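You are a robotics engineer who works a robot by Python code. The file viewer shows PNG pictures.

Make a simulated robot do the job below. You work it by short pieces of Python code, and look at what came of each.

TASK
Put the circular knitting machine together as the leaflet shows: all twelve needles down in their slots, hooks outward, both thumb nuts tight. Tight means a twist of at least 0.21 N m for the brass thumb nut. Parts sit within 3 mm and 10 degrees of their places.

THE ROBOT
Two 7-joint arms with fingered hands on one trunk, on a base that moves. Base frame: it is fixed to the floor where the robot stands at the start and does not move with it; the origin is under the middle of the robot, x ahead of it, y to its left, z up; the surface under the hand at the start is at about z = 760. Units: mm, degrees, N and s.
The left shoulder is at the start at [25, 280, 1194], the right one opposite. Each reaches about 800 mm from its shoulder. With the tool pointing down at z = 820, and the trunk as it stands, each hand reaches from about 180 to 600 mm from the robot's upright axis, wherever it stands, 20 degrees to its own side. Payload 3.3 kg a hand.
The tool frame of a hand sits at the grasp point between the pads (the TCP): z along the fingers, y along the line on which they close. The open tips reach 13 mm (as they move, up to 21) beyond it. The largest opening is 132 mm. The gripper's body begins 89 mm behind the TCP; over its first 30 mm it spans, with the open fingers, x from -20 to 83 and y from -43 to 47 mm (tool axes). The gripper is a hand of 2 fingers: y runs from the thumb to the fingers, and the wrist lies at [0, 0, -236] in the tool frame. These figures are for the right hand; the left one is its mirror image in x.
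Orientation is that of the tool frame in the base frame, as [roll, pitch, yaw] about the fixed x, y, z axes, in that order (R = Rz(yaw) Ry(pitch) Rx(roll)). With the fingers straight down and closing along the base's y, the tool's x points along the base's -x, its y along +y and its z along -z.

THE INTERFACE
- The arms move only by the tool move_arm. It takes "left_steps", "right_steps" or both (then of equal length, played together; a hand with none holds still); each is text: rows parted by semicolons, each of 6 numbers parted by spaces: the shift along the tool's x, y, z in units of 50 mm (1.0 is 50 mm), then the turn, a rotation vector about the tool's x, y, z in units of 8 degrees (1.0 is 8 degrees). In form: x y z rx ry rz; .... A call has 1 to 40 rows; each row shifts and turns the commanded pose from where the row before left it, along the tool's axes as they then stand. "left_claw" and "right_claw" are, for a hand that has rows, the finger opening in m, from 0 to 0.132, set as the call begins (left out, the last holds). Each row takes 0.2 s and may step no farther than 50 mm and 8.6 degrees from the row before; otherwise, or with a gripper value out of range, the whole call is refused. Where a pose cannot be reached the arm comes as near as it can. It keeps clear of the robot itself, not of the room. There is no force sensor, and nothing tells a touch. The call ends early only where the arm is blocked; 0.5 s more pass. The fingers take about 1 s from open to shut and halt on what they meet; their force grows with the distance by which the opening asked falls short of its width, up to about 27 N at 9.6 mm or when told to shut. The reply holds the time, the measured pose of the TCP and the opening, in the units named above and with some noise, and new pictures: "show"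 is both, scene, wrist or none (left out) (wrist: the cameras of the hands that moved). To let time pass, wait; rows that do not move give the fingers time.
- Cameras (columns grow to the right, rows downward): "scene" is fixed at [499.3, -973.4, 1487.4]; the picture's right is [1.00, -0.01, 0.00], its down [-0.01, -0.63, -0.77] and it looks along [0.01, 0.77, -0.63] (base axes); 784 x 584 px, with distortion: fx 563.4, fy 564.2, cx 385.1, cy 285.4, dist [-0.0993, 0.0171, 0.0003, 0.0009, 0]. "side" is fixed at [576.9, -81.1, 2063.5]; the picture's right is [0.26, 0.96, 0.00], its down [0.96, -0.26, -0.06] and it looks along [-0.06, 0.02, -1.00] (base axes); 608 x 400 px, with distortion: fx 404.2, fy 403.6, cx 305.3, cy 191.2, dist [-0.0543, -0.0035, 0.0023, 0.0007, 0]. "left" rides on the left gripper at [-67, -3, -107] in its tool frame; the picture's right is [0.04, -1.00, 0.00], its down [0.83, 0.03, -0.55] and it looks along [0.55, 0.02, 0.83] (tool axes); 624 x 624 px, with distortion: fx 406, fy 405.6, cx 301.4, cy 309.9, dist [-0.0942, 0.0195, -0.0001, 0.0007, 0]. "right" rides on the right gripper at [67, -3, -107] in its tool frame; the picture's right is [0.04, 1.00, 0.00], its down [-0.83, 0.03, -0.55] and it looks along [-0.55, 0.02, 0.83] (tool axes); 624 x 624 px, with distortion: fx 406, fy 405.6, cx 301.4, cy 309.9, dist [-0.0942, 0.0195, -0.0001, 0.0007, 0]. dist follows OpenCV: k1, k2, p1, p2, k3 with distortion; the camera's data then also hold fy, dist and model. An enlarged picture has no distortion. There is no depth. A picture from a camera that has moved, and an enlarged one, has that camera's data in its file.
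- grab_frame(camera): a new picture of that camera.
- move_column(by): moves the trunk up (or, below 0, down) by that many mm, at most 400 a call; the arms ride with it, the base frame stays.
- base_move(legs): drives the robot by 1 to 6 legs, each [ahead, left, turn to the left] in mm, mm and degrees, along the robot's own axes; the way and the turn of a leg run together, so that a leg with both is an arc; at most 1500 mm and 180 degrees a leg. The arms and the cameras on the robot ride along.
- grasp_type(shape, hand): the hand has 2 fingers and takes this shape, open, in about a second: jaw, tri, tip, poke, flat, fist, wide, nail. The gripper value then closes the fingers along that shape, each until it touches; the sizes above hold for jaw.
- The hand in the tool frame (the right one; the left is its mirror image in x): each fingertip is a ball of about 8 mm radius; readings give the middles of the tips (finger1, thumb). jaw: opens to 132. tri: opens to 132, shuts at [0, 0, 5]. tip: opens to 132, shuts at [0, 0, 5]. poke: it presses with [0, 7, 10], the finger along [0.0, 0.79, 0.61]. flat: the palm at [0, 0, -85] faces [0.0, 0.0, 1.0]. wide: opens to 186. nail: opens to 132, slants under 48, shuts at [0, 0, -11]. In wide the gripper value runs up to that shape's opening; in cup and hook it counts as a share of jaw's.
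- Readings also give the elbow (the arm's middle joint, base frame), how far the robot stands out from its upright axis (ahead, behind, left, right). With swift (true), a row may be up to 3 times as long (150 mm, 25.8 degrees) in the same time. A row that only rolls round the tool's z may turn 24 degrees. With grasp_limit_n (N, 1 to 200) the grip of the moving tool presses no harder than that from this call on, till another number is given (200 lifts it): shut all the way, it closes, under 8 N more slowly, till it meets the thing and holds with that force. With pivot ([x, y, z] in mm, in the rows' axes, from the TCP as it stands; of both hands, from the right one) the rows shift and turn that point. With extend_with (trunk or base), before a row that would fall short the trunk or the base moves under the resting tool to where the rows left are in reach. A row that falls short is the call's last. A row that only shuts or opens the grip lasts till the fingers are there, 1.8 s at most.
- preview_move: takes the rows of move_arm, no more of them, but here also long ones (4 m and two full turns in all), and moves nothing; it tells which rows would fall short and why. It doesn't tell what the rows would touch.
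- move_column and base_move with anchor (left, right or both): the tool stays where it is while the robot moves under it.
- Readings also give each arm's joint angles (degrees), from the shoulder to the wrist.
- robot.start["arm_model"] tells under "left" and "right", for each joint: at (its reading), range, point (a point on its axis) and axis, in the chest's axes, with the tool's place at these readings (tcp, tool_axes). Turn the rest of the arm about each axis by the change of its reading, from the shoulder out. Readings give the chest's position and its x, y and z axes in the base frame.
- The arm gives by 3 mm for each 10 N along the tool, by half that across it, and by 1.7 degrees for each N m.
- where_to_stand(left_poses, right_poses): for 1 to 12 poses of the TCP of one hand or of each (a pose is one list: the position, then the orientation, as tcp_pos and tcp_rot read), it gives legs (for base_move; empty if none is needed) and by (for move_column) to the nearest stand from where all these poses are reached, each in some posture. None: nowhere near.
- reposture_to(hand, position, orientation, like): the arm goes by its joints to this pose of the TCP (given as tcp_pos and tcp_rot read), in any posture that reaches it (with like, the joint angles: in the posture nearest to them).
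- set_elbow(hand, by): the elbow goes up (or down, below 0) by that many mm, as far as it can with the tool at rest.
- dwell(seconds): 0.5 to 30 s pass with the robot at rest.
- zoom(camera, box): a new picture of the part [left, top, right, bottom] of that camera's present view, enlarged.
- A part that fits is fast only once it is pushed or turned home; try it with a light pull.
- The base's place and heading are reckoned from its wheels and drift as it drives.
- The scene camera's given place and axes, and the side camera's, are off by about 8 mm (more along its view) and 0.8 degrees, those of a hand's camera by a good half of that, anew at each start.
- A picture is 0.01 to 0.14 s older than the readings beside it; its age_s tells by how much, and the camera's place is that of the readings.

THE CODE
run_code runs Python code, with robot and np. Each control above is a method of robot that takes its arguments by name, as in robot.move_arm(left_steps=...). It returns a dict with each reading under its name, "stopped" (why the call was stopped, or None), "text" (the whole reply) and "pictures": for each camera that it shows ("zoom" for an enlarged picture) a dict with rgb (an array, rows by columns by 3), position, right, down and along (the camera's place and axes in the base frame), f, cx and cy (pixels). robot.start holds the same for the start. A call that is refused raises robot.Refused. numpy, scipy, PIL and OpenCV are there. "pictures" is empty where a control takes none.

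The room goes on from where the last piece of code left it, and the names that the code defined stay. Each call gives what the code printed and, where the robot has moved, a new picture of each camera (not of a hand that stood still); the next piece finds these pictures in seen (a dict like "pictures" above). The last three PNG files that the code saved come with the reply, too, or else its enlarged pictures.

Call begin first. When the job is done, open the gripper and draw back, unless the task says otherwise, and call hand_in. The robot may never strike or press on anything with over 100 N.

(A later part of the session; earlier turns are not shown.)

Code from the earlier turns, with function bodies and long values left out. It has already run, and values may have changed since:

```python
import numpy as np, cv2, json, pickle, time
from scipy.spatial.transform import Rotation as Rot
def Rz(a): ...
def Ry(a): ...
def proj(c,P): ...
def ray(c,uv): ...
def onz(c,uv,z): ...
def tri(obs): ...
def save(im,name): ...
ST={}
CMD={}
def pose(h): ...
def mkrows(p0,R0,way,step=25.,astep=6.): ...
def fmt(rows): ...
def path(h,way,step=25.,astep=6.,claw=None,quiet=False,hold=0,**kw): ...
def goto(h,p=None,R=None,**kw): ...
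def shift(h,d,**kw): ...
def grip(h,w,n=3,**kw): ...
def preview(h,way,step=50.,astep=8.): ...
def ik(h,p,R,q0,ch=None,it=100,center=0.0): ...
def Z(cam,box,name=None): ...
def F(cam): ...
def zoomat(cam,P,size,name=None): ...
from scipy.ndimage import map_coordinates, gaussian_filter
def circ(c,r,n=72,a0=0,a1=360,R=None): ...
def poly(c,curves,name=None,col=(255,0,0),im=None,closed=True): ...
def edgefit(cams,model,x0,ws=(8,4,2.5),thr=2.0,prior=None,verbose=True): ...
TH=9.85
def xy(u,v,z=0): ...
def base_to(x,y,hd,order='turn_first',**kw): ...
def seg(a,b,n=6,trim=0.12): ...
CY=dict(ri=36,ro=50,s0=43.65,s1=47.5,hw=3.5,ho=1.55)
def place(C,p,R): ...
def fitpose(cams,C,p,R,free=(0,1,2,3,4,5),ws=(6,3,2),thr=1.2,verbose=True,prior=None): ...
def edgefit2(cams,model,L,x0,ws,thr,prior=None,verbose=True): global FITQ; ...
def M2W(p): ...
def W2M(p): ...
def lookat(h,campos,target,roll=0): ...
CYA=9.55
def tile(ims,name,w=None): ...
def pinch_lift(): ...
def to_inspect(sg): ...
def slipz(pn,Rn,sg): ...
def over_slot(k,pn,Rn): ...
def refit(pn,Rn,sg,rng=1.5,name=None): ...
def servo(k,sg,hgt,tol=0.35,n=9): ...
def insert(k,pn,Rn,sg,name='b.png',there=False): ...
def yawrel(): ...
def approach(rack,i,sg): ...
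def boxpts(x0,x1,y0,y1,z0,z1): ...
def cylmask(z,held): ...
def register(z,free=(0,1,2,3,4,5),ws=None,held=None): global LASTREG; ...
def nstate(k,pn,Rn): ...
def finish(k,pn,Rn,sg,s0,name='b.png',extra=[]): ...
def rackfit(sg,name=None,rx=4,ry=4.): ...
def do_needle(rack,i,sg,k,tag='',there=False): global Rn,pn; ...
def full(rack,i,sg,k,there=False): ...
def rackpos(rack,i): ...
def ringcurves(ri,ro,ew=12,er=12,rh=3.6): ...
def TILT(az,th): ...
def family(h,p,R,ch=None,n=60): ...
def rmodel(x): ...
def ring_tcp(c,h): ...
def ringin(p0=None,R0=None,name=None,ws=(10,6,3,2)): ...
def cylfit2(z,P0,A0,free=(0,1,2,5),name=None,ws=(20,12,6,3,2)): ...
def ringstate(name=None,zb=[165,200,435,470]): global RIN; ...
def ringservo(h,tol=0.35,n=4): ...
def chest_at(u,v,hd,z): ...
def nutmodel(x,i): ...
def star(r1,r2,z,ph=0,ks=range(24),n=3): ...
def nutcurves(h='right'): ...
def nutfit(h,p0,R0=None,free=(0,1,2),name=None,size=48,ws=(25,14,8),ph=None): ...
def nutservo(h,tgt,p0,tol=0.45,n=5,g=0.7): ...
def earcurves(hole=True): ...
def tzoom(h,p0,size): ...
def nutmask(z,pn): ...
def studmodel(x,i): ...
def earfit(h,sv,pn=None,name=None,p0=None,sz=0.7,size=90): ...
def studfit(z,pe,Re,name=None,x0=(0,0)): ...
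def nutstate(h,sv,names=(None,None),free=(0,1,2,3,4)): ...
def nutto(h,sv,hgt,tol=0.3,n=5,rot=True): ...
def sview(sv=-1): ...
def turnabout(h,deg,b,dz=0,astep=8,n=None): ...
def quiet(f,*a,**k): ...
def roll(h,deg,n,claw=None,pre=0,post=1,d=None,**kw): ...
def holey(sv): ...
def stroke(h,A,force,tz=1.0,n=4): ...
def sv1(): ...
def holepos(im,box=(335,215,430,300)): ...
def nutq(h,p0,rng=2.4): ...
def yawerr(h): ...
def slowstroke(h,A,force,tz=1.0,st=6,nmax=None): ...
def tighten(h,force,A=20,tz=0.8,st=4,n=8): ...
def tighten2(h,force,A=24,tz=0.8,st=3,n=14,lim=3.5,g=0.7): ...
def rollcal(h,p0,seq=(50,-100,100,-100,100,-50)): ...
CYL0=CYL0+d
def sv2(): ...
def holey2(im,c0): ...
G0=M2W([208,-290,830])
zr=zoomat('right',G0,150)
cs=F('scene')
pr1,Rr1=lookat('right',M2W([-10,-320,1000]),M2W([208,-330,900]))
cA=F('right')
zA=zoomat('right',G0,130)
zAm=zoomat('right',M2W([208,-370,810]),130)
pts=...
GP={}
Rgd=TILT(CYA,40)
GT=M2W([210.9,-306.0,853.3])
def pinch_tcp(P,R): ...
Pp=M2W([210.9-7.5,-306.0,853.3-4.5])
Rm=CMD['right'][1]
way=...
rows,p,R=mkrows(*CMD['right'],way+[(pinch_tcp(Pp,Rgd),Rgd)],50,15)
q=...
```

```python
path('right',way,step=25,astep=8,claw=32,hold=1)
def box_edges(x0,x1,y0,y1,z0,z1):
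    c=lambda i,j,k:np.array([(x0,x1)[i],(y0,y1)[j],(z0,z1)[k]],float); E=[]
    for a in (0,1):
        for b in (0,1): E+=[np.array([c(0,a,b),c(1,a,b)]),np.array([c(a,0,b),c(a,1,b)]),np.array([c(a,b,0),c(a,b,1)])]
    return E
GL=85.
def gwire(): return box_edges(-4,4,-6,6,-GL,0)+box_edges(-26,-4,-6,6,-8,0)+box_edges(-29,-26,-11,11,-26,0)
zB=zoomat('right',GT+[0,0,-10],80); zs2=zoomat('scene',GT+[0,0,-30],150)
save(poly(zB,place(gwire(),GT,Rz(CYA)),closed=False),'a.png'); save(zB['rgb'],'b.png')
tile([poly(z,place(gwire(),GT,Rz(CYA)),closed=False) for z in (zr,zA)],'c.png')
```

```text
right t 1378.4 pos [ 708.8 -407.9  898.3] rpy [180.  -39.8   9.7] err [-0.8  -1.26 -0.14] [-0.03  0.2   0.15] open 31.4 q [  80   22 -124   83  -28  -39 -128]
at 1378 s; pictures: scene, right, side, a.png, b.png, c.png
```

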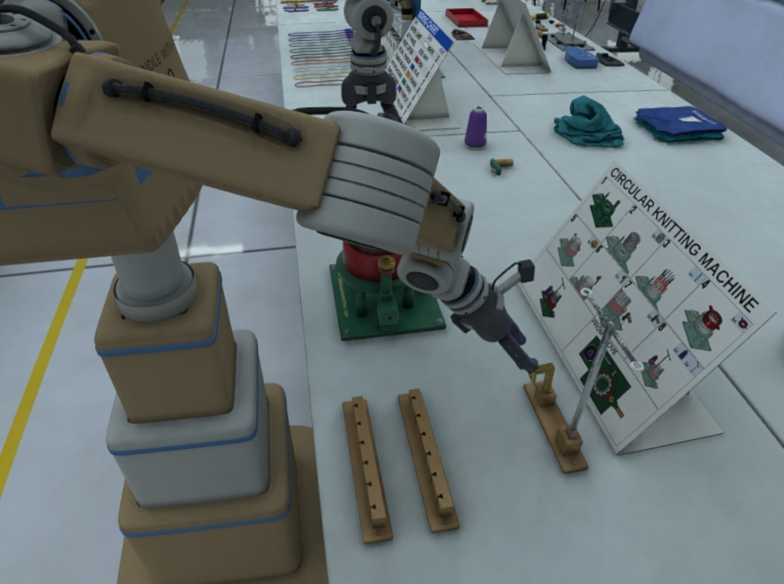

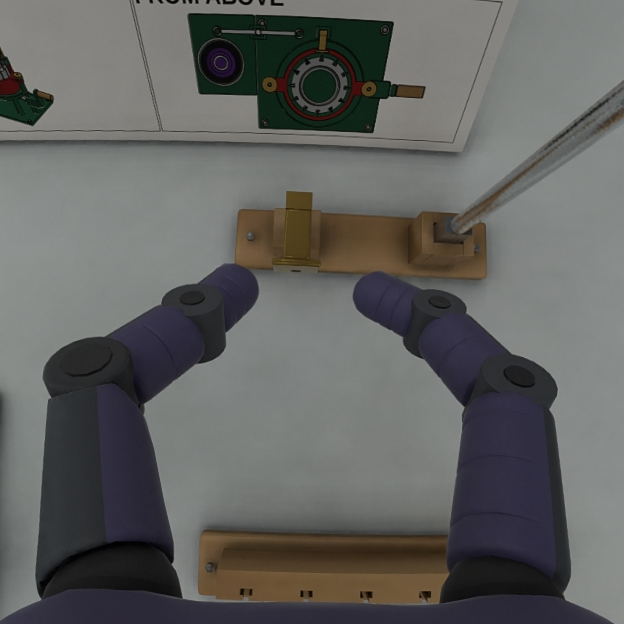

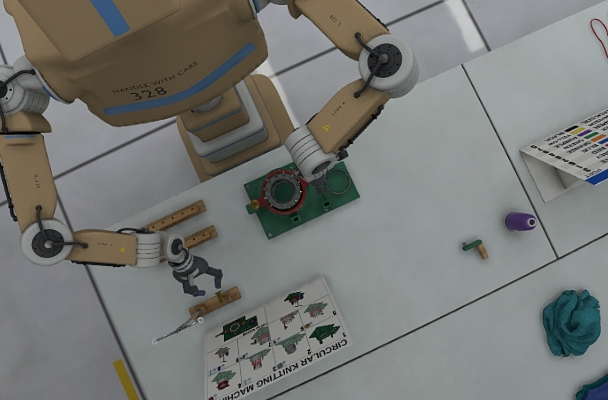

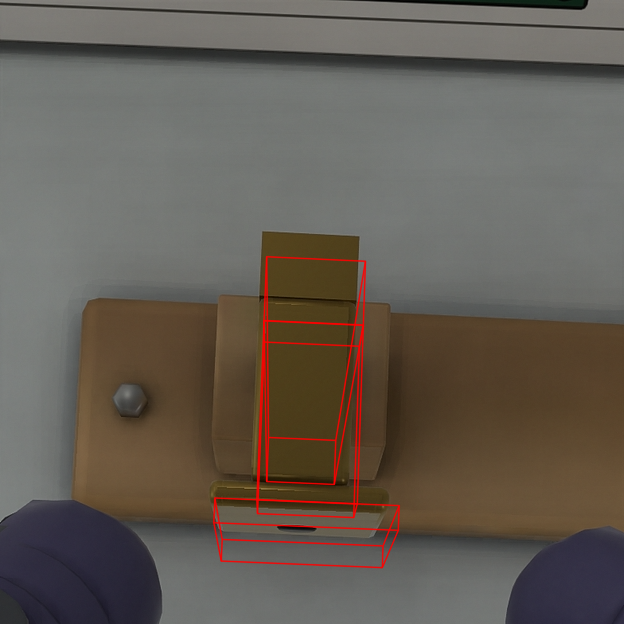

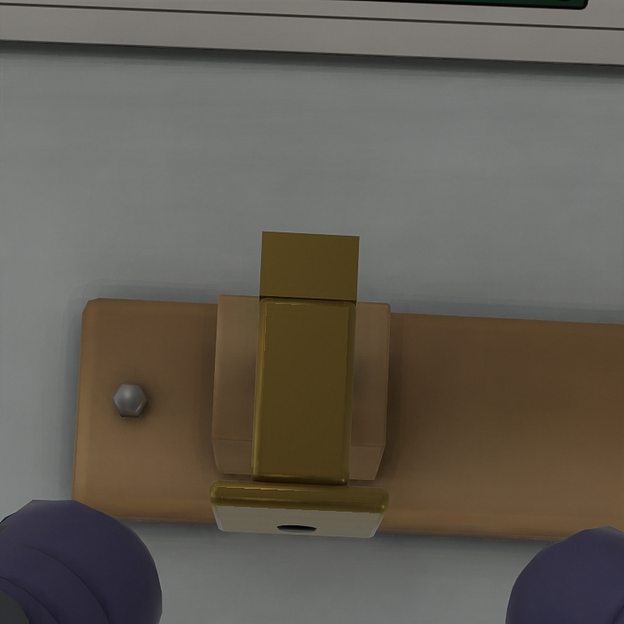

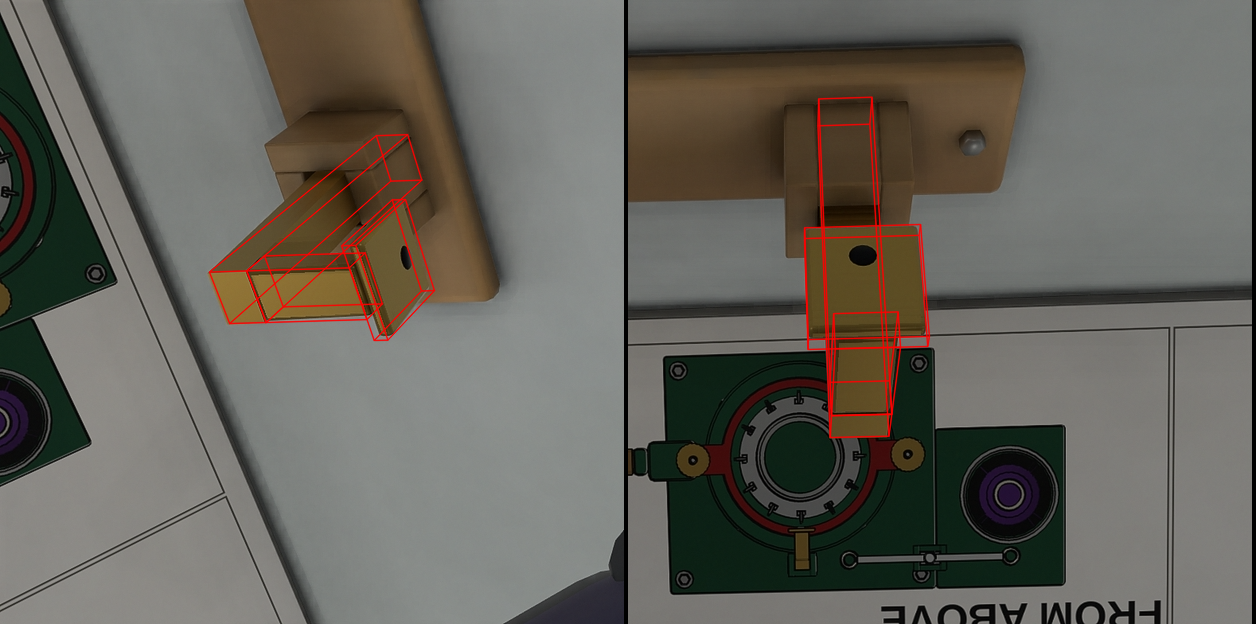

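```python
def gcurves(view,g=(4,6,26,29,11,26,0.0)):
    a,b,l1,l2,w,hh,dz=g
    top=[seg([a,-b,0],[a,b,0],10),seg([-a,-b,0],[-a,b,0],10),seg([-a,b,0],[a,b,0],8),seg([-a,-b,0],[a,-b,0],8)]
    if view=='B': return top+[seg([-a-1,b,-1],[-l1+1,b,-1],14),seg([-a-1,-b,-1],[-l1+1,-b,-1],14),seg([-l1,-w,dz],[-l1,w,dz],14),seg([-l2,-w,-hh],[-l2,w,-hh],14),seg([-l2+1,w,dz-1],[-l2+1,w,-hh],10),seg([-l2+1,-w,dz-1],[-l2+1,-w,-hh],10),circ([-l2,0,-18.5],2.6,16,R=Ry(90))]
    if view=='r': return top+[seg([a,-b,0],[a,-b,-52],24,.03),seg([-a,-b,-10],[-a,-b,-52],20,.03),seg([-a-1,b,0],[-l1+1,b,0],14),seg([-l2,-w,-hh],[-l2,w,-hh],14),seg([-l2,w,dz-1],[-l2,w,-hh],10),circ([-l2,0,-18.5],2.6,16,R=Ry(90))]
    if view=='A': return top+[seg([-a-1,b,-1],[-l1+1,b,-1],14),seg([-a-1,-b,-1],[-l1+1,-b,-1],14),seg([-l2,-w,-hh],[-l2,w,-hh],14),seg([-l2,w,dz-1],[-l2,w,-hh],10),seg([-l2,-w,dz-1],[-l2,-w,-hh],10),circ([-l2,0,-18.5],2.6,16,R=Ry(90))]
cams=[zr,zA,zB]; vs='rAB'
def gm(x,i):
    R=Rz(CYA)@Rot.from_rotvec(x[3:6],degrees=True).as_matrix(); p=GT+x[:3]+x[6+3*i:9+3*i]
    return place(gcurves(vs[i],(4,6,26+x[15],29+x[16],11+x[17],26+x[18],0)),p,R)
x0=np.zeros(19); x0[4]=-3; x0[12:15]=Rz(CYA)@[3,0.6,0]
x=edgefit(cams,gm,x0,ws=(9,5,3,2),thr=1.0,prior=[3,3,3,1,2,1]+[.7]*9+[1,1,.5,1])
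tile([poly(c,gm(x,i),closed=False)[100:560,130:480] for i,c in enumerate(cams)],'a.png')
GP_=GT+x[:3]+x[12:15]; GR_=Rz(CYA)@Rot.from_rotvec(x[3:6],degrees=True).as_matrix(); print(W2M(GP_))
```

```text
fit [ 2.28  0.83 -3.24 -0.05 -3.7  -0.26  0.08  1.17 -0.23  2.63  0.11  0.03  1.46  0.57  1.14  0.14  0.84  0.07 -0.02] n 382 med 0.29
[ 214.82 -305.23  851.2 ]
at 1378 s; pictures: a.png
```

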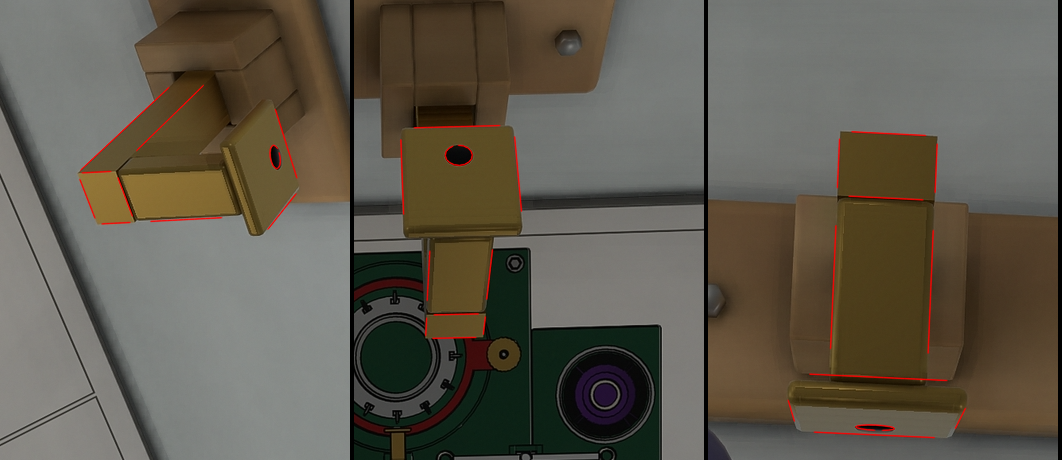

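```python
Rgp=GR_@Rz(CYA).T@Rgd; PIN=np.array([-6.,0,-4.5])
GG=(4,6,27,30,11.05,26,0)
def gfit_tool(p0,R0,name=None,free=(0,1,2),prior=(3,3,3),ws=(14,8,4,2.5),masked=False):
    z,pt,Rt=tzoom('right',p0+R0@[-12,0,-3],75); C=gcurves('B',GG); C=C[:6]+C[7:]
    if masked:
        f=z['rgb'].astype(int); m=np.where((f[...,2]>f[...,0]+3)&(f[...,2]>f[...,1]+8),0,255).astype(np.uint8); z['mask']=cv2.erode(m,np.ones((7,7),np.uint8))
    p,R=fitpose([z],C,p0,R0,free=free,ws=ws,thr=1.0,prior=list(prior),verbose=False)
    if name: save(poly(z,place(C,p,R),closed=False),name)
    print('  guide in tool',p,'pinch point',p+R@PIN,np.round(FITQ,2)); return p,R,z
goto('right',pinch_tcp(GP_+GR_@PIN,Rgp)+[0,0,17]-Rgp[:,2]*5,Rgp,step=10,hold=1)
pt,Rt=pose('right'); gi,gR,z=gfit_tool(Rt.T@(GP_-pt),Rt.T@GR_,'a.png',prior=(2,2,1))
save(zoomat('scene',GT+[0,0,40],300)['rgb'],'b.png')
```

```text
right t 1380.0 pos [ 746.8 -397.9  869. ] rpy [179.9 -43.7   9.5] err [-2.7   1.19 -1.41] [-0.03 -0.    0.14] open 31.4 q [  74   16 -127   66  -18  -34 -133] 
  guide in tool [-2.77  1.35 22.19] pinch point [-10.25   1.33  21.78] [ 75.   114.     0.38]
at 1380 s; pictures: scene, right, side, a.png, b.png
```

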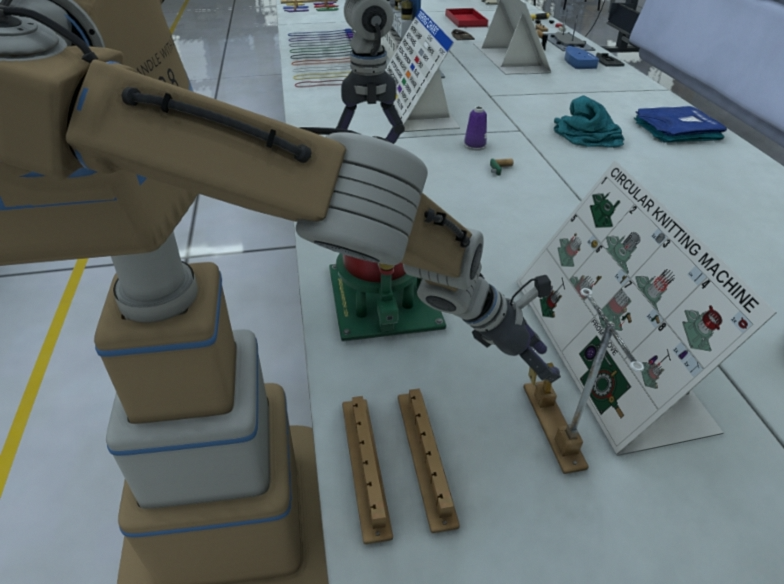

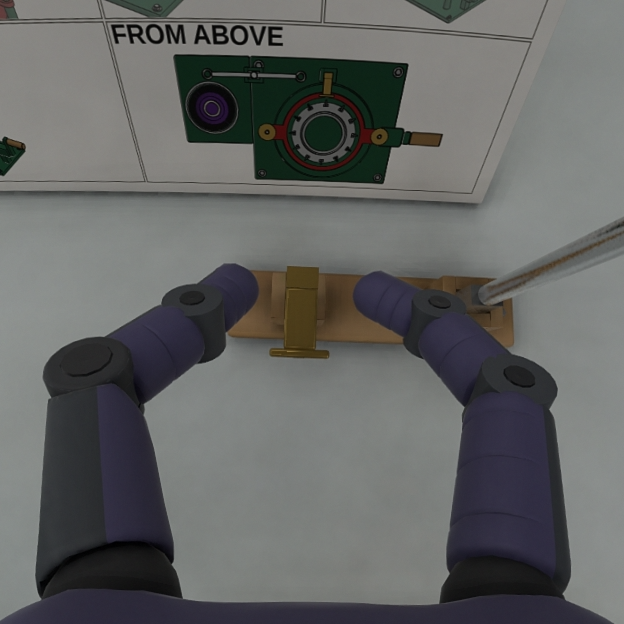

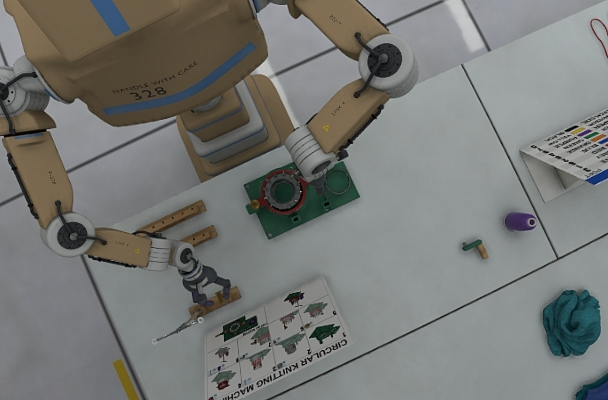

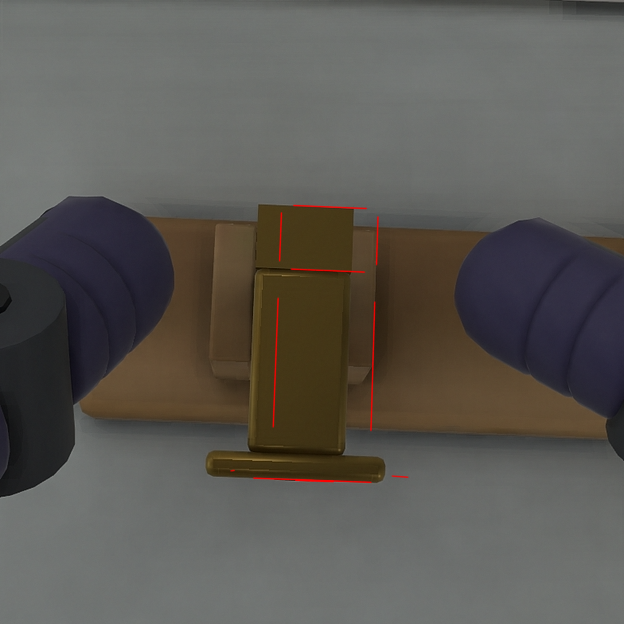

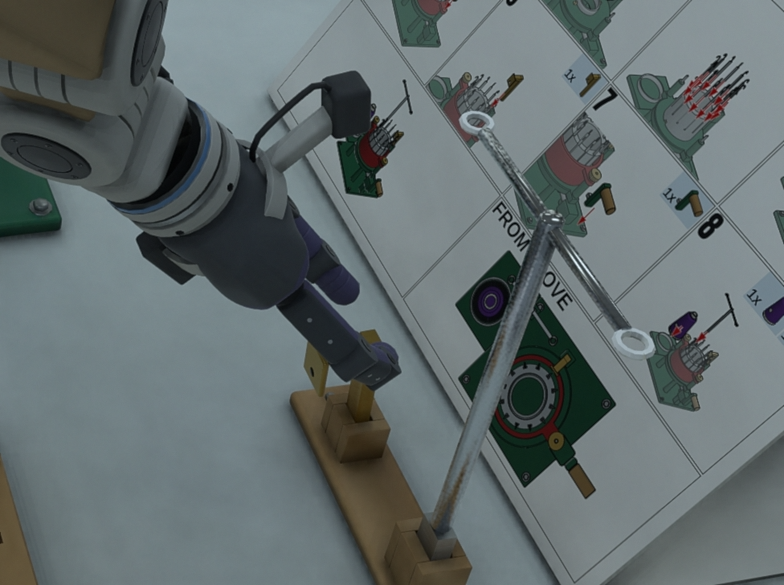

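```python
src='''
def shiftsearch(z,C,p,R,rng=4.,cap=5):
    L=np.cumsum([len(P) for P in C])[:-1]; A=np.concatenate(C); f=gaussian_filter(z['rgb'].astype(float),(1,1,0)); gy,gx=np.gradient(f,axis=(0,1))
    if 'mask' in z: gx=gx*(z['mask']>0)[...,None]; gy=gy*(z['mask']>0)[...,None]
    d0=np.linalg.norm(p-z['position']); w=int(rng*z['f']/d0); pad=((w+1,w+1),(w+1,w+1),(0,0)); gx=np.pad(gx,pad); gy=np.pad(gy,pad)
    uv=proj(z,p+A@R.T); t=np.concatenate([np.gradient(u,axis=0) for u in np.split(uv,L)]); t/=np.linalg.norm(t,axis=1,keepdims=True)+1e-9
    S=np.zeros((2*w+1,2*w+1)); H,W=f.shape[:2]
    for (u,v),(tx,ty) in zip(np.round(uv).astype(int),t):
        if 0<=u<W and 0<=v<H:
            sl=(slice(v+1,v+2*w+2),slice(u+1,u+2*w+2)); S+=np.minimum(np.linalg.norm(-ty*gx[sl]+tx*gy[sl],axis=2),cap)
    j,i=np.unravel_index(S.argmax(),S.shape); o,v=ray(z,proj(z,p)[0]+[i-w,j-w]); return o+v*d0
def fingermask(z):
    f=gaussian_filter(z['rgb'].astype(float),(1,1,0)); m=np.where((f[...,2]>f[...,0]+3)&(f[...,2]>f[...,1]+7),0,255).astype(np.uint8); return cv2.erode(m,np.ones((7,7),np.uint8))
GC=[seg([4,-6,0],[4,6,0],12),seg([-4,-6,0],[-4,6,0],12),seg([-4,6,0],[4,6,0],8),seg([-4,-6,0],[4,-6,0],8),seg([-5,6,-1],[-26,6,-1],14),seg([-5,-6,-1],[-26,-6,-1],14),
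    seg([-30,-10,-1],[-30,10,-1],14),seg([-27,6.5,-1],[-27,10,-1],4),seg([-27,-6.5,-1],[-27,-10,-1],4),seg([-29.4,11.05,-1],[-27.6,11.05,-1],6),seg([-29.4,-11.05,-1],[-27.6,-11.05,-1],6)]
def gfit_tool(p0,R0,name=None,free=(0,1,2),prior=(2,2,2),rng=4):
    z,pt,Rt=tzoom('right',p0+R0@[-12,0,-3],70); z['mask']=fingermask(z)
    p=shiftsearch(z,GC,p0,R0,rng); p,R=fitpose([z],GC,p,R0,free=free,ws=(5,3,2),thr=1.0,prior=list(prior),verbose=False)
    if name: save(poly(z,place(GC,p,R),closed=False),name)
    print('  guide in tool',p,'pinch point',p+R@PIN,np.round(FITQ,2)); return p,R,z
'''
open('lib25.py','w').write(src); exec(src)
gi,gR,z=gfit_tool(Rt.T@(GP_-pt),Rt.T@GR_,'a.png')
for i in range(4):
    e=gi+gR@PIN-[0,0,4.8]
    if np.abs(e).max()<0.6: break
    d=e*(1 if i==0 else 0.7); shift('right',CMD['right'][1]@d,step=5,hold=1,quiet=True)
    gi,gR,z=gfit_tool(gi-d,gR,'b.png')
save(zoomat('scene',GT+[0,0,-10],130)['rgb'],'c.png')
```

```text
guide in tool [-3.36 -1.71 23.25] pinch point [-10.85  -1.72  22.84] [100.   102.     0.32]
  guide in tool [7.83 0.19 4.94] pinch point [0.34 0.17 4.53] [102.   102.     0.38]
at 1382 s; pictures: scene, right, side, a.png, b.png, c.png
```

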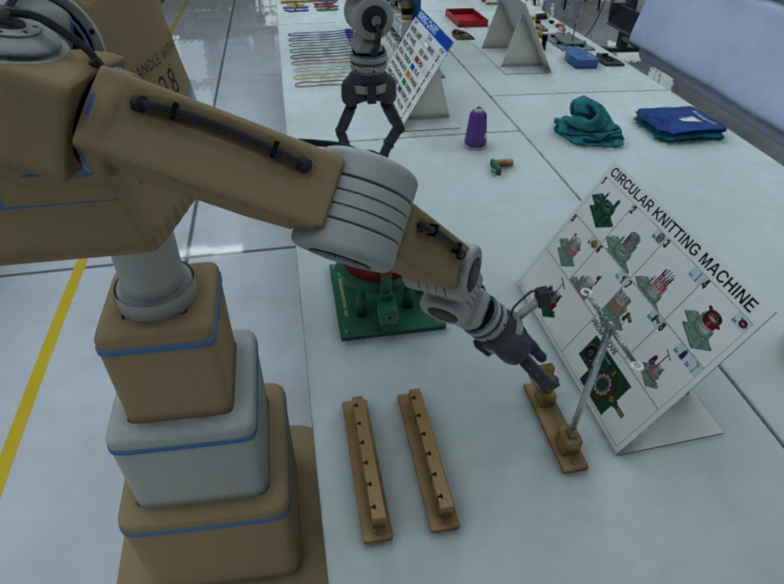

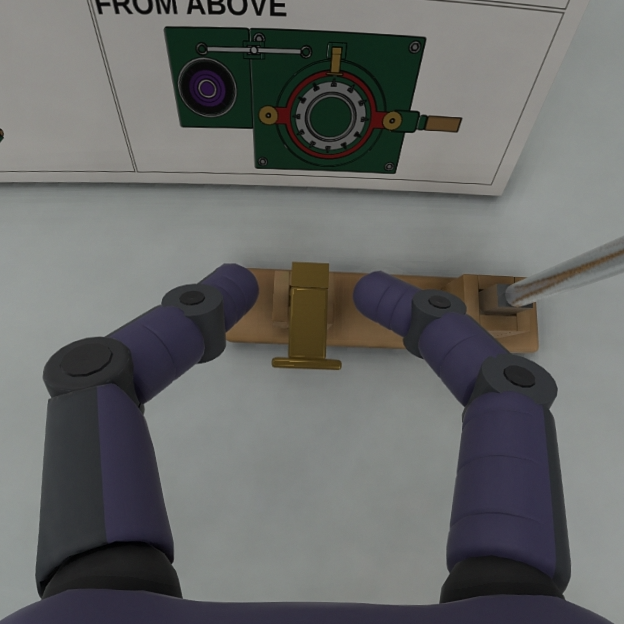

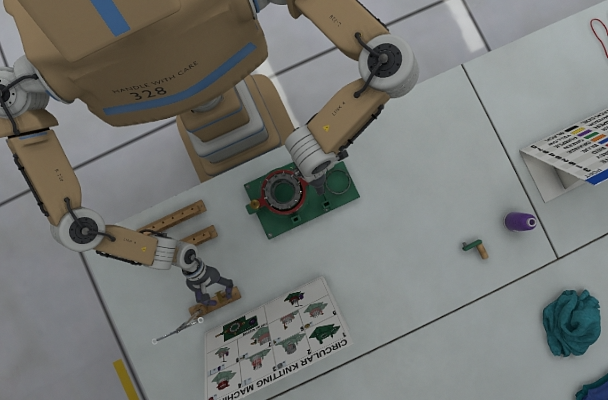

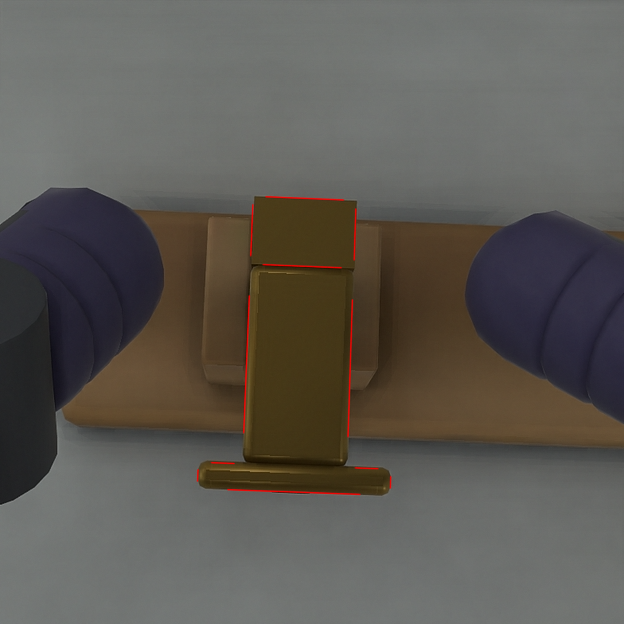

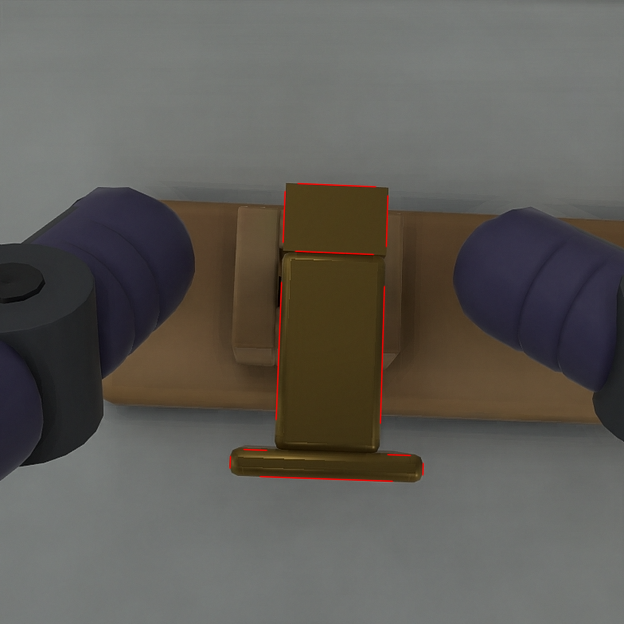

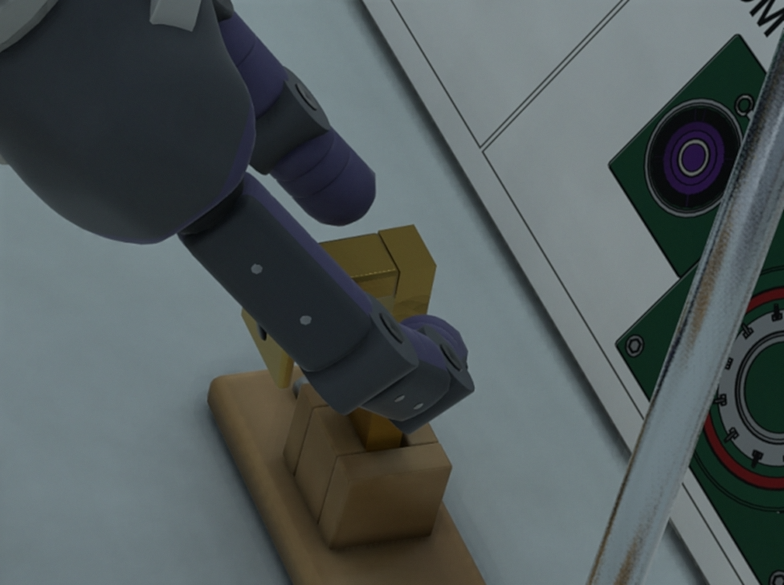

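```python
shift('right',GR_@[0.7,0,1.2],hold=1,quiet=True)
grip('right',17,n=4,quiet=True); save(zoomat('scene',GT+[0,0,-10],130)['rgb'],'c.png')
grip('right',0,n=6,grasp_limit_n=20); print(ST['right_fingertips'])
gi,gR,z=gfit_tool(gi,gR,None,free=(0,1,2),rng=3)
shift('right',GR_@[0,0,12],step=3,hold=1)
gi,gR,z=gfit_tool(gi,gR,'a.png',rng=3); save(zoomat('scene',GT+[0,0,-10],130)['rgb'],'b.png')
```

```text
right t 1386.2 pos [ 754.9 -395.9  850.8] rpy [180.  -43.7   9.6] err [ 0.49  0.66 -0.31] [0.04 0.01 0.31] open 7.1 q [  71   13 -128   59  -16  -31 -134] 
[[0.0, 12.6, 5.2], [0.7, -9.7, 5.1]]
  guide in tool [4.51 0.48 4.02] pinch point [-2.98  0.47  3.61] [ 84.   102.     0.27]
 right t 1387.3 pos [ 751.6 -396.9  861.6] rpy [180.  -43.7   9.6] err [-2.04 -0.22 -1.49] [0.04 0.01 0.31] open 7.3 q [  73   14 -127   63  -17  -32 -134] 
  guide in tool [4.45 0.91 3.85] pinch point [-3.04  0.89  3.44] [ 75.   102.     0.48]
at 1387 s; pictures: scene, right, side, c.png, a.png, b.png
```

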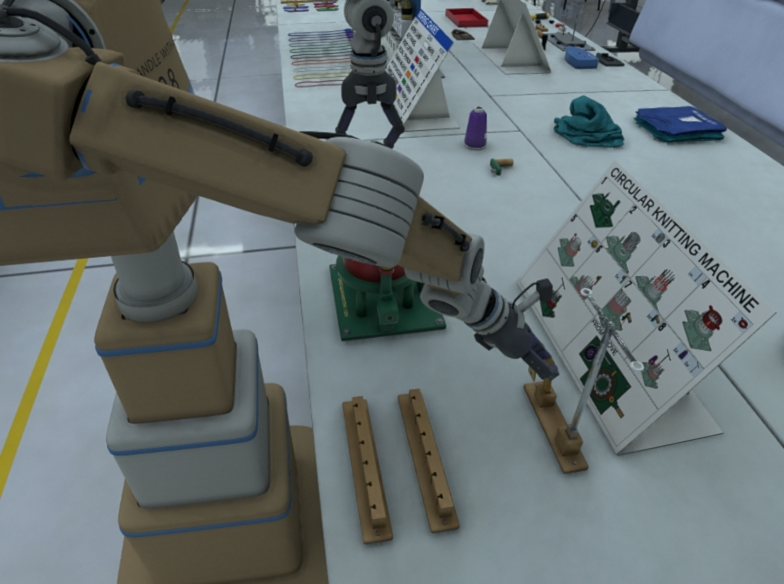

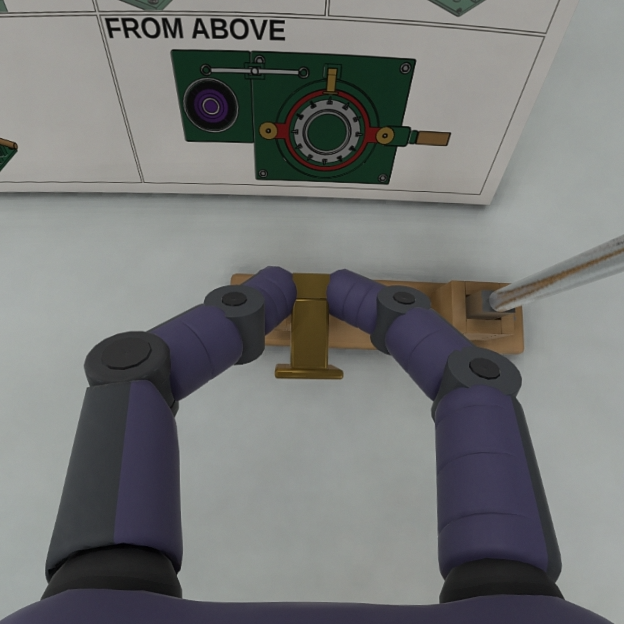

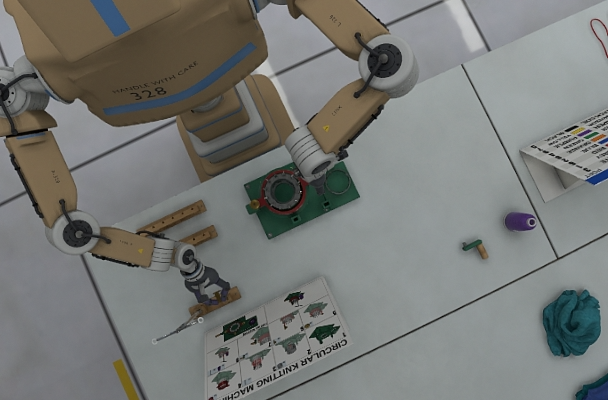

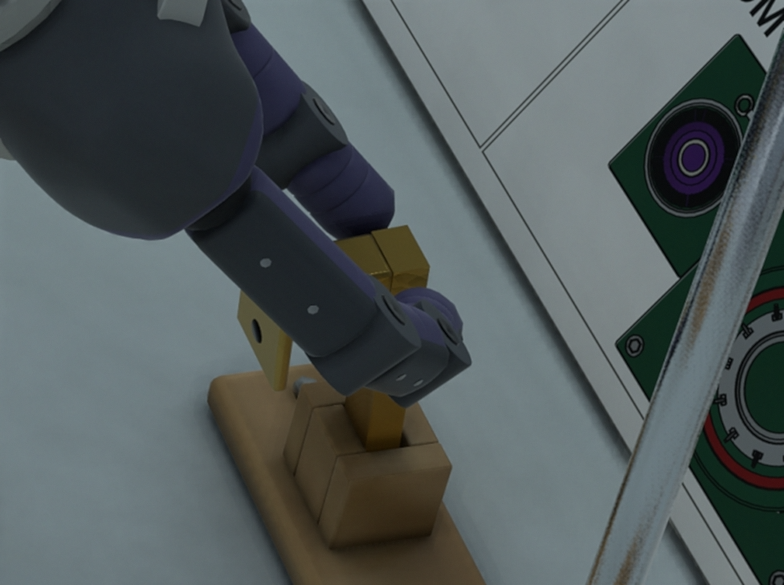

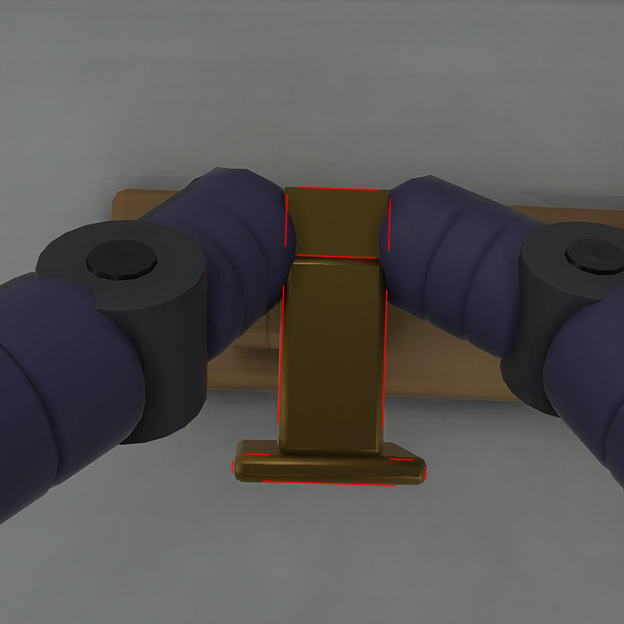

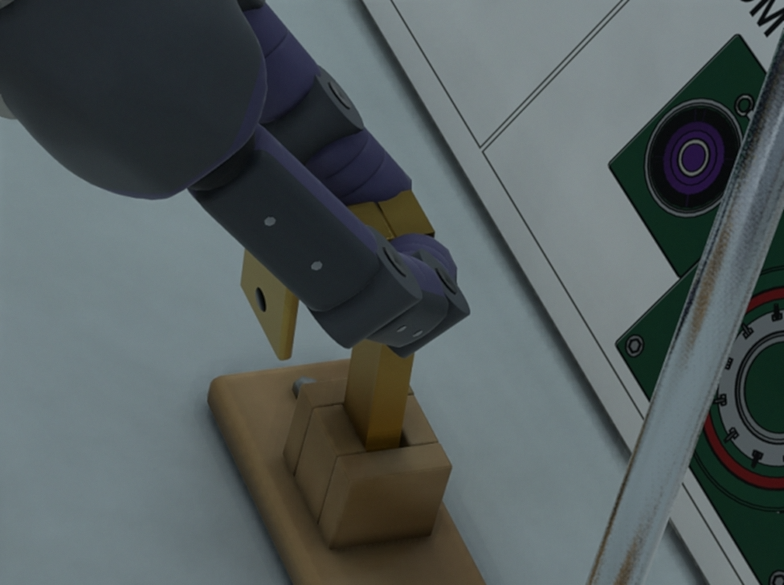

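```python
shift('right',GR_@[-0.6,0,24],step=4,hold=1)
gi,gR,z=gfit_tool(gi,gR,'a.png',rng=3); save(zoomat('scene',GT+[0,0,0],170)['rgb'],'b.png')
save(np.rot90(zoomat('left',GT+[0,0,0],170)['rgb'],2),'c.png')
```

```text
right t 1389.1 pos [ 751.  -396.9  886.9] rpy [180.  -43.7   9.7] err [-0.52  0.1  -0.1 ] [0.04 0.01 0.41] open 7.3 q [  77   17 -126   70  -20  -35 -132] 
  guide in tool [4.5  0.97 3.79] pinch point [-2.99  0.95  3.38] [ 80.  102.    0.5]
at 1389 s; pictures: scene, right, side, a.png, b.png, c.png
```

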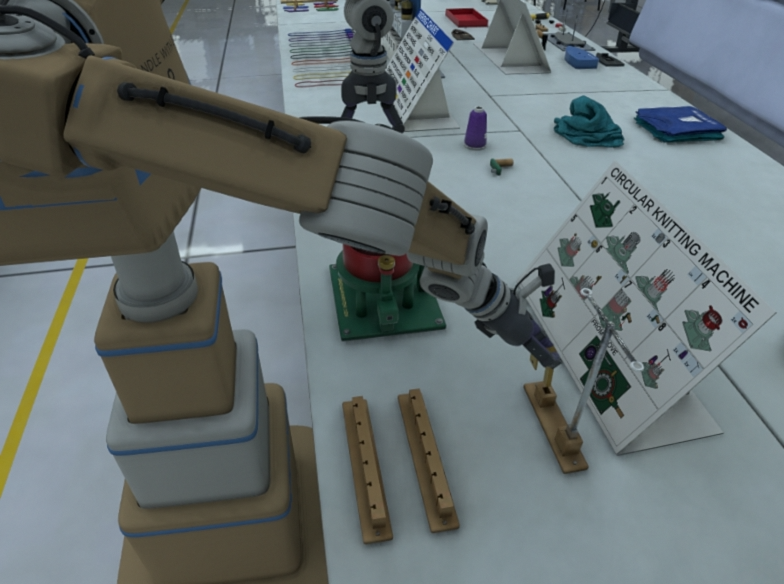

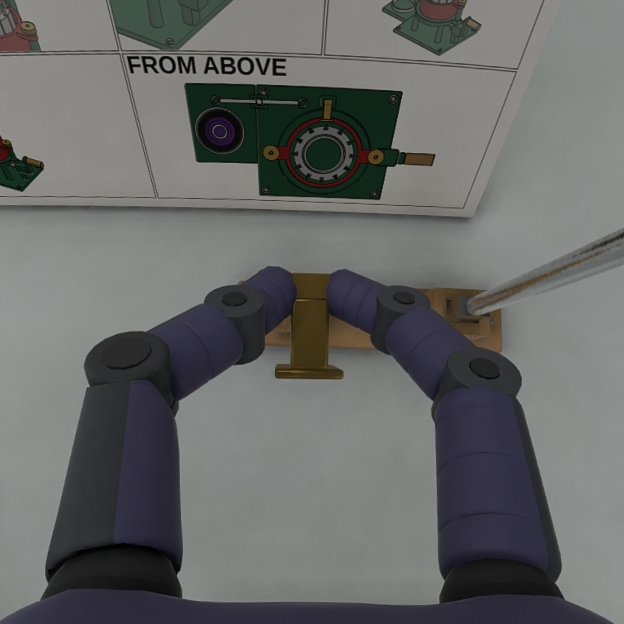

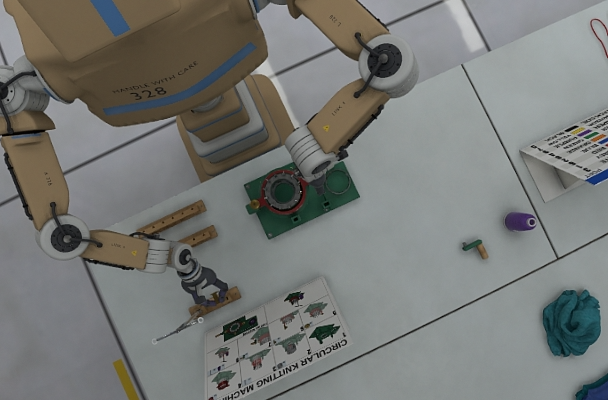

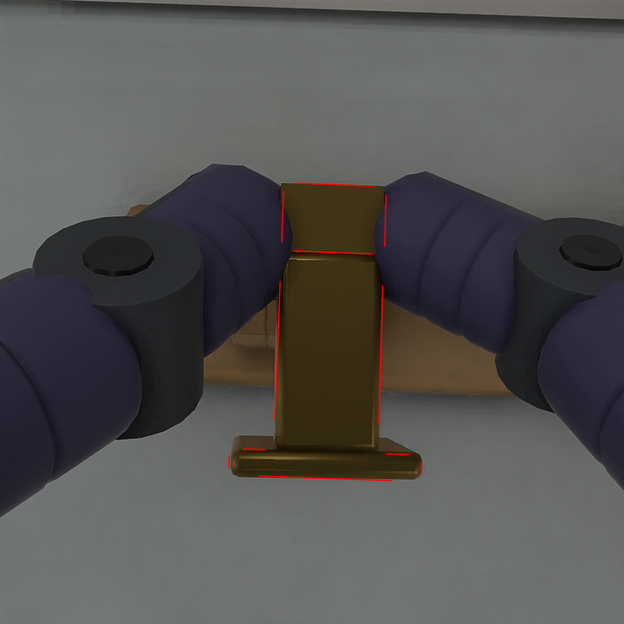

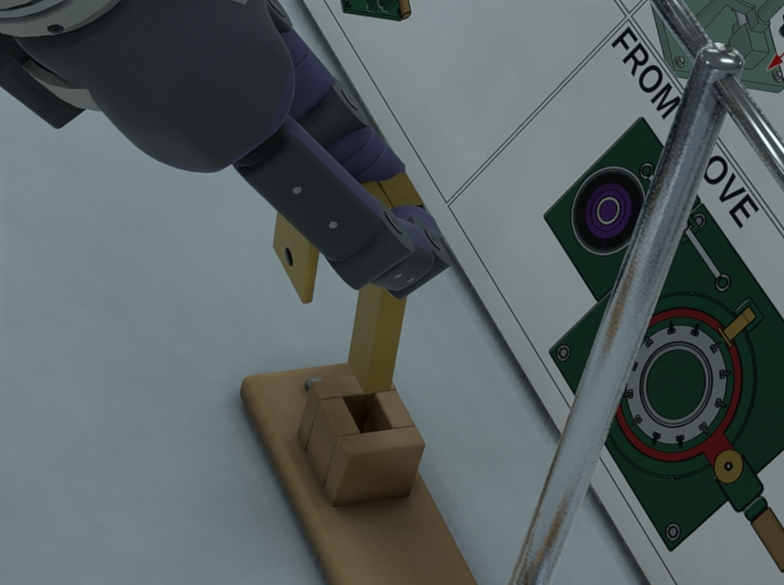

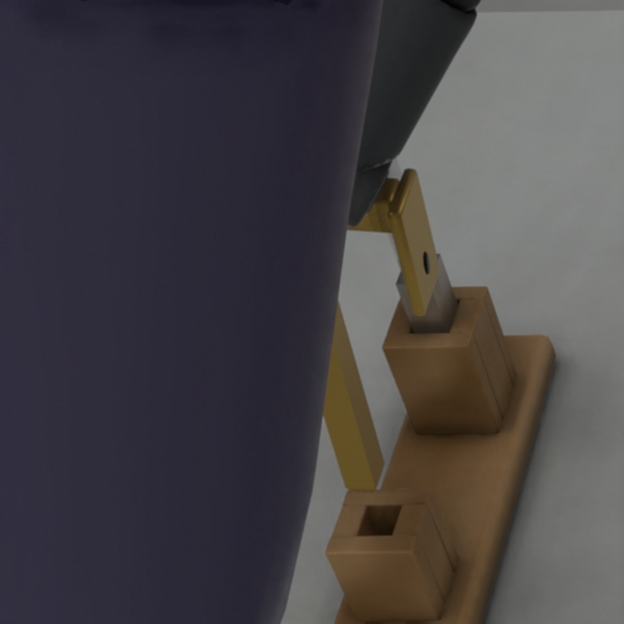

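```python
way=[(M2W([135,-300,900]),None,12),(M2W([100,-260,1000]),Rgd,20),(M2W([85,-195,1075]),Rgd,20)]
print(preview('right',way)[:200])
path('right',way,hold=1)
b=xy(92,-110); base_to(b[0],b[1],TH+1,order='move_first'); print(W2M(CMD['left'][0]),W2M(CMD['right'][0]))
pl,Rl=lookat('left',M2W([20,270,1000]),M2W([80,0,935])); print(W2M(pl),preview('left',[(pl,Rl)]))
gi,gR,z=gfit_tool(gi,gR,'a.png',rng=3)
```

```text
every row is in reach
right fingertips at the last pose, as now bent (base frame): [[619.0, -322.0, 1070.0], [614.0, -300.0, 1071.0]]
 right t 1393.3 pos [ 614.4 -310.4 1075.6] rpy [179.8 -40.    9.9] err [-1.1  -0.49  0.6 ] [-0.15 -0.03  0.22] open 7.3 q [ 108    2 -116  111  -72  -31  -72] 
base [110.4, -91.4, 11.2] None [481.0, 300.0, 429.0, 342.0]
[  -7.6   302.17 1027.1 ] [  88.17   18.55 1074.2 ]
[ 46.56 150.8  967.31] every row is in reach
left fingertips at the last pose, as now bent (base frame): [[498.0, 10.0, 964.0], [547.0, 32.0, 964.0]]
  guide in tool [4.24 0.83 3.93] pinch point [-3.25  0.81  3.52] [ 75.   102.     0.44]
at 1395 s; pictures: scene, right, left, side, a.png
```

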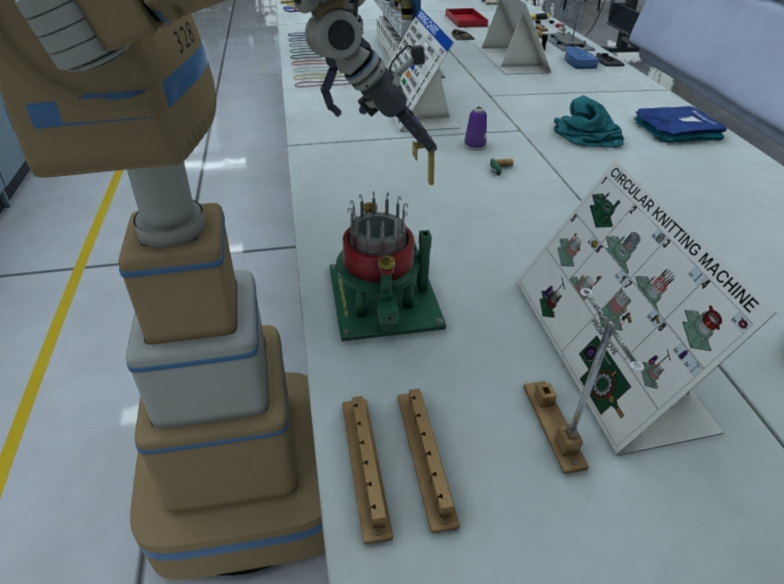

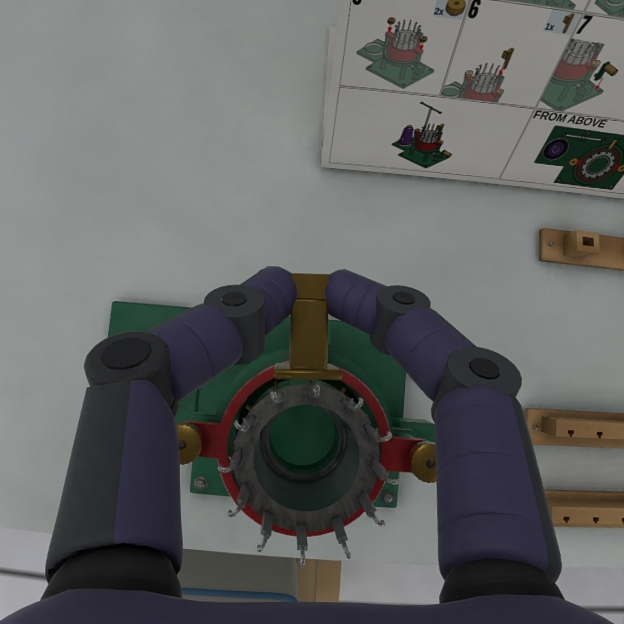

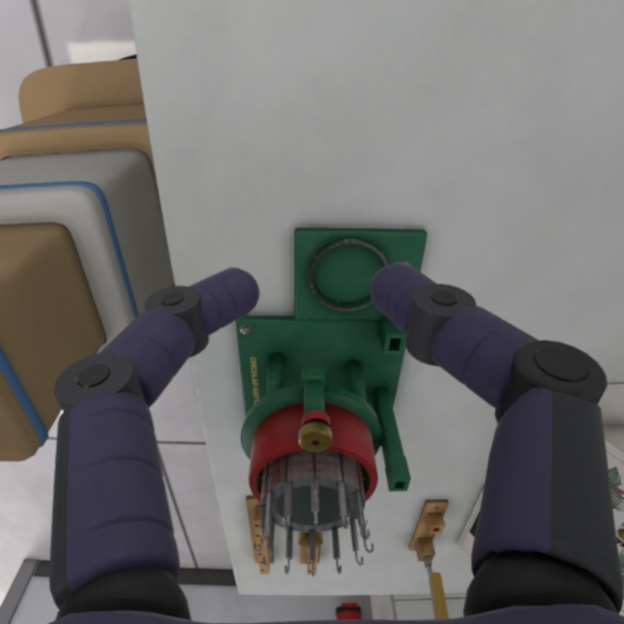

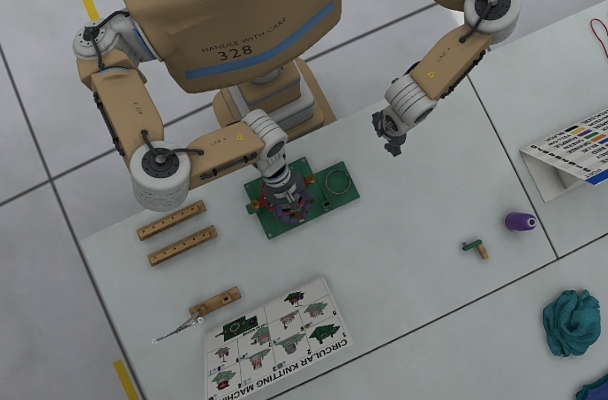

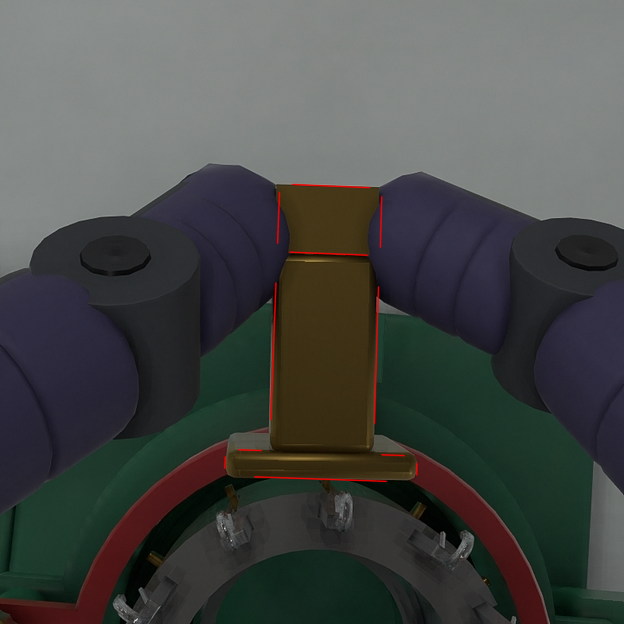

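```python
goto('left',pl,Rl,step=25,astep=8,claw=132,hold=1)
goto('right',M2W([140,0,1040]),Rgd,step=20,hold=1)
def relocal(show=None):
    global CYL0
    z=zoomat('right',CYL0,150); z['mask']=fingermask(z)
    C=[circ([0,0,0],CY['ri'],120)]+[circ([0,0,0],CY['ro'],6,30*k+8,30*k+22) for k in range(12)]
    p=shiftsearch(z,C,CYL0,Rz(CYA),12); p=onz(z,proj(z,p)[0],CYL0[2])
    p,R=fitpose([z],C,p,Rz(CYA),free=(0,1,2),ws=(6,3,2),prior=[3,3,0.7],verbose=False); print('cyl off',p-CYL0,np.round(FITQ,2))
    if show: save(poly(z,place(C,p,R),closed=False),show)
    return p
zR=zoomat('right',M2W([88,0,900]),60); zLf=zoomat('left',M2W([88,0,900]),60); zS=zoomat('scene',M2W([88,0,900]),90)
tile([zR['rgb'],np.rot90(zLf['rgb'],2),zS['rgb']],'b.png')
p=relocal('a.png')
```

```text
left t 1397.8 pos [518.6  23.3 967.8] rpy [177.8 -43.1 -64.5] err [-1.62 -1.42  0.49] [ 0.1  -0.02  0.17] open 131.6 q [  76   29 -104   91  -28    2  -19] 
 right t 1399.8 pos [ 636.9 -108.8 1040.5] rpy [180.  -40.2   9.6] err [-0.49 -0.31  0.5 ] [ 0.03 -0.2   0.05] open 6.9 q [ 102    5 -120   98  -62  -32  -87] 
cyl off [1.36 4.44 0.55] [129.   192.     0.25]
at 1400 s; pictures: scene, right, left, side, a.png
```

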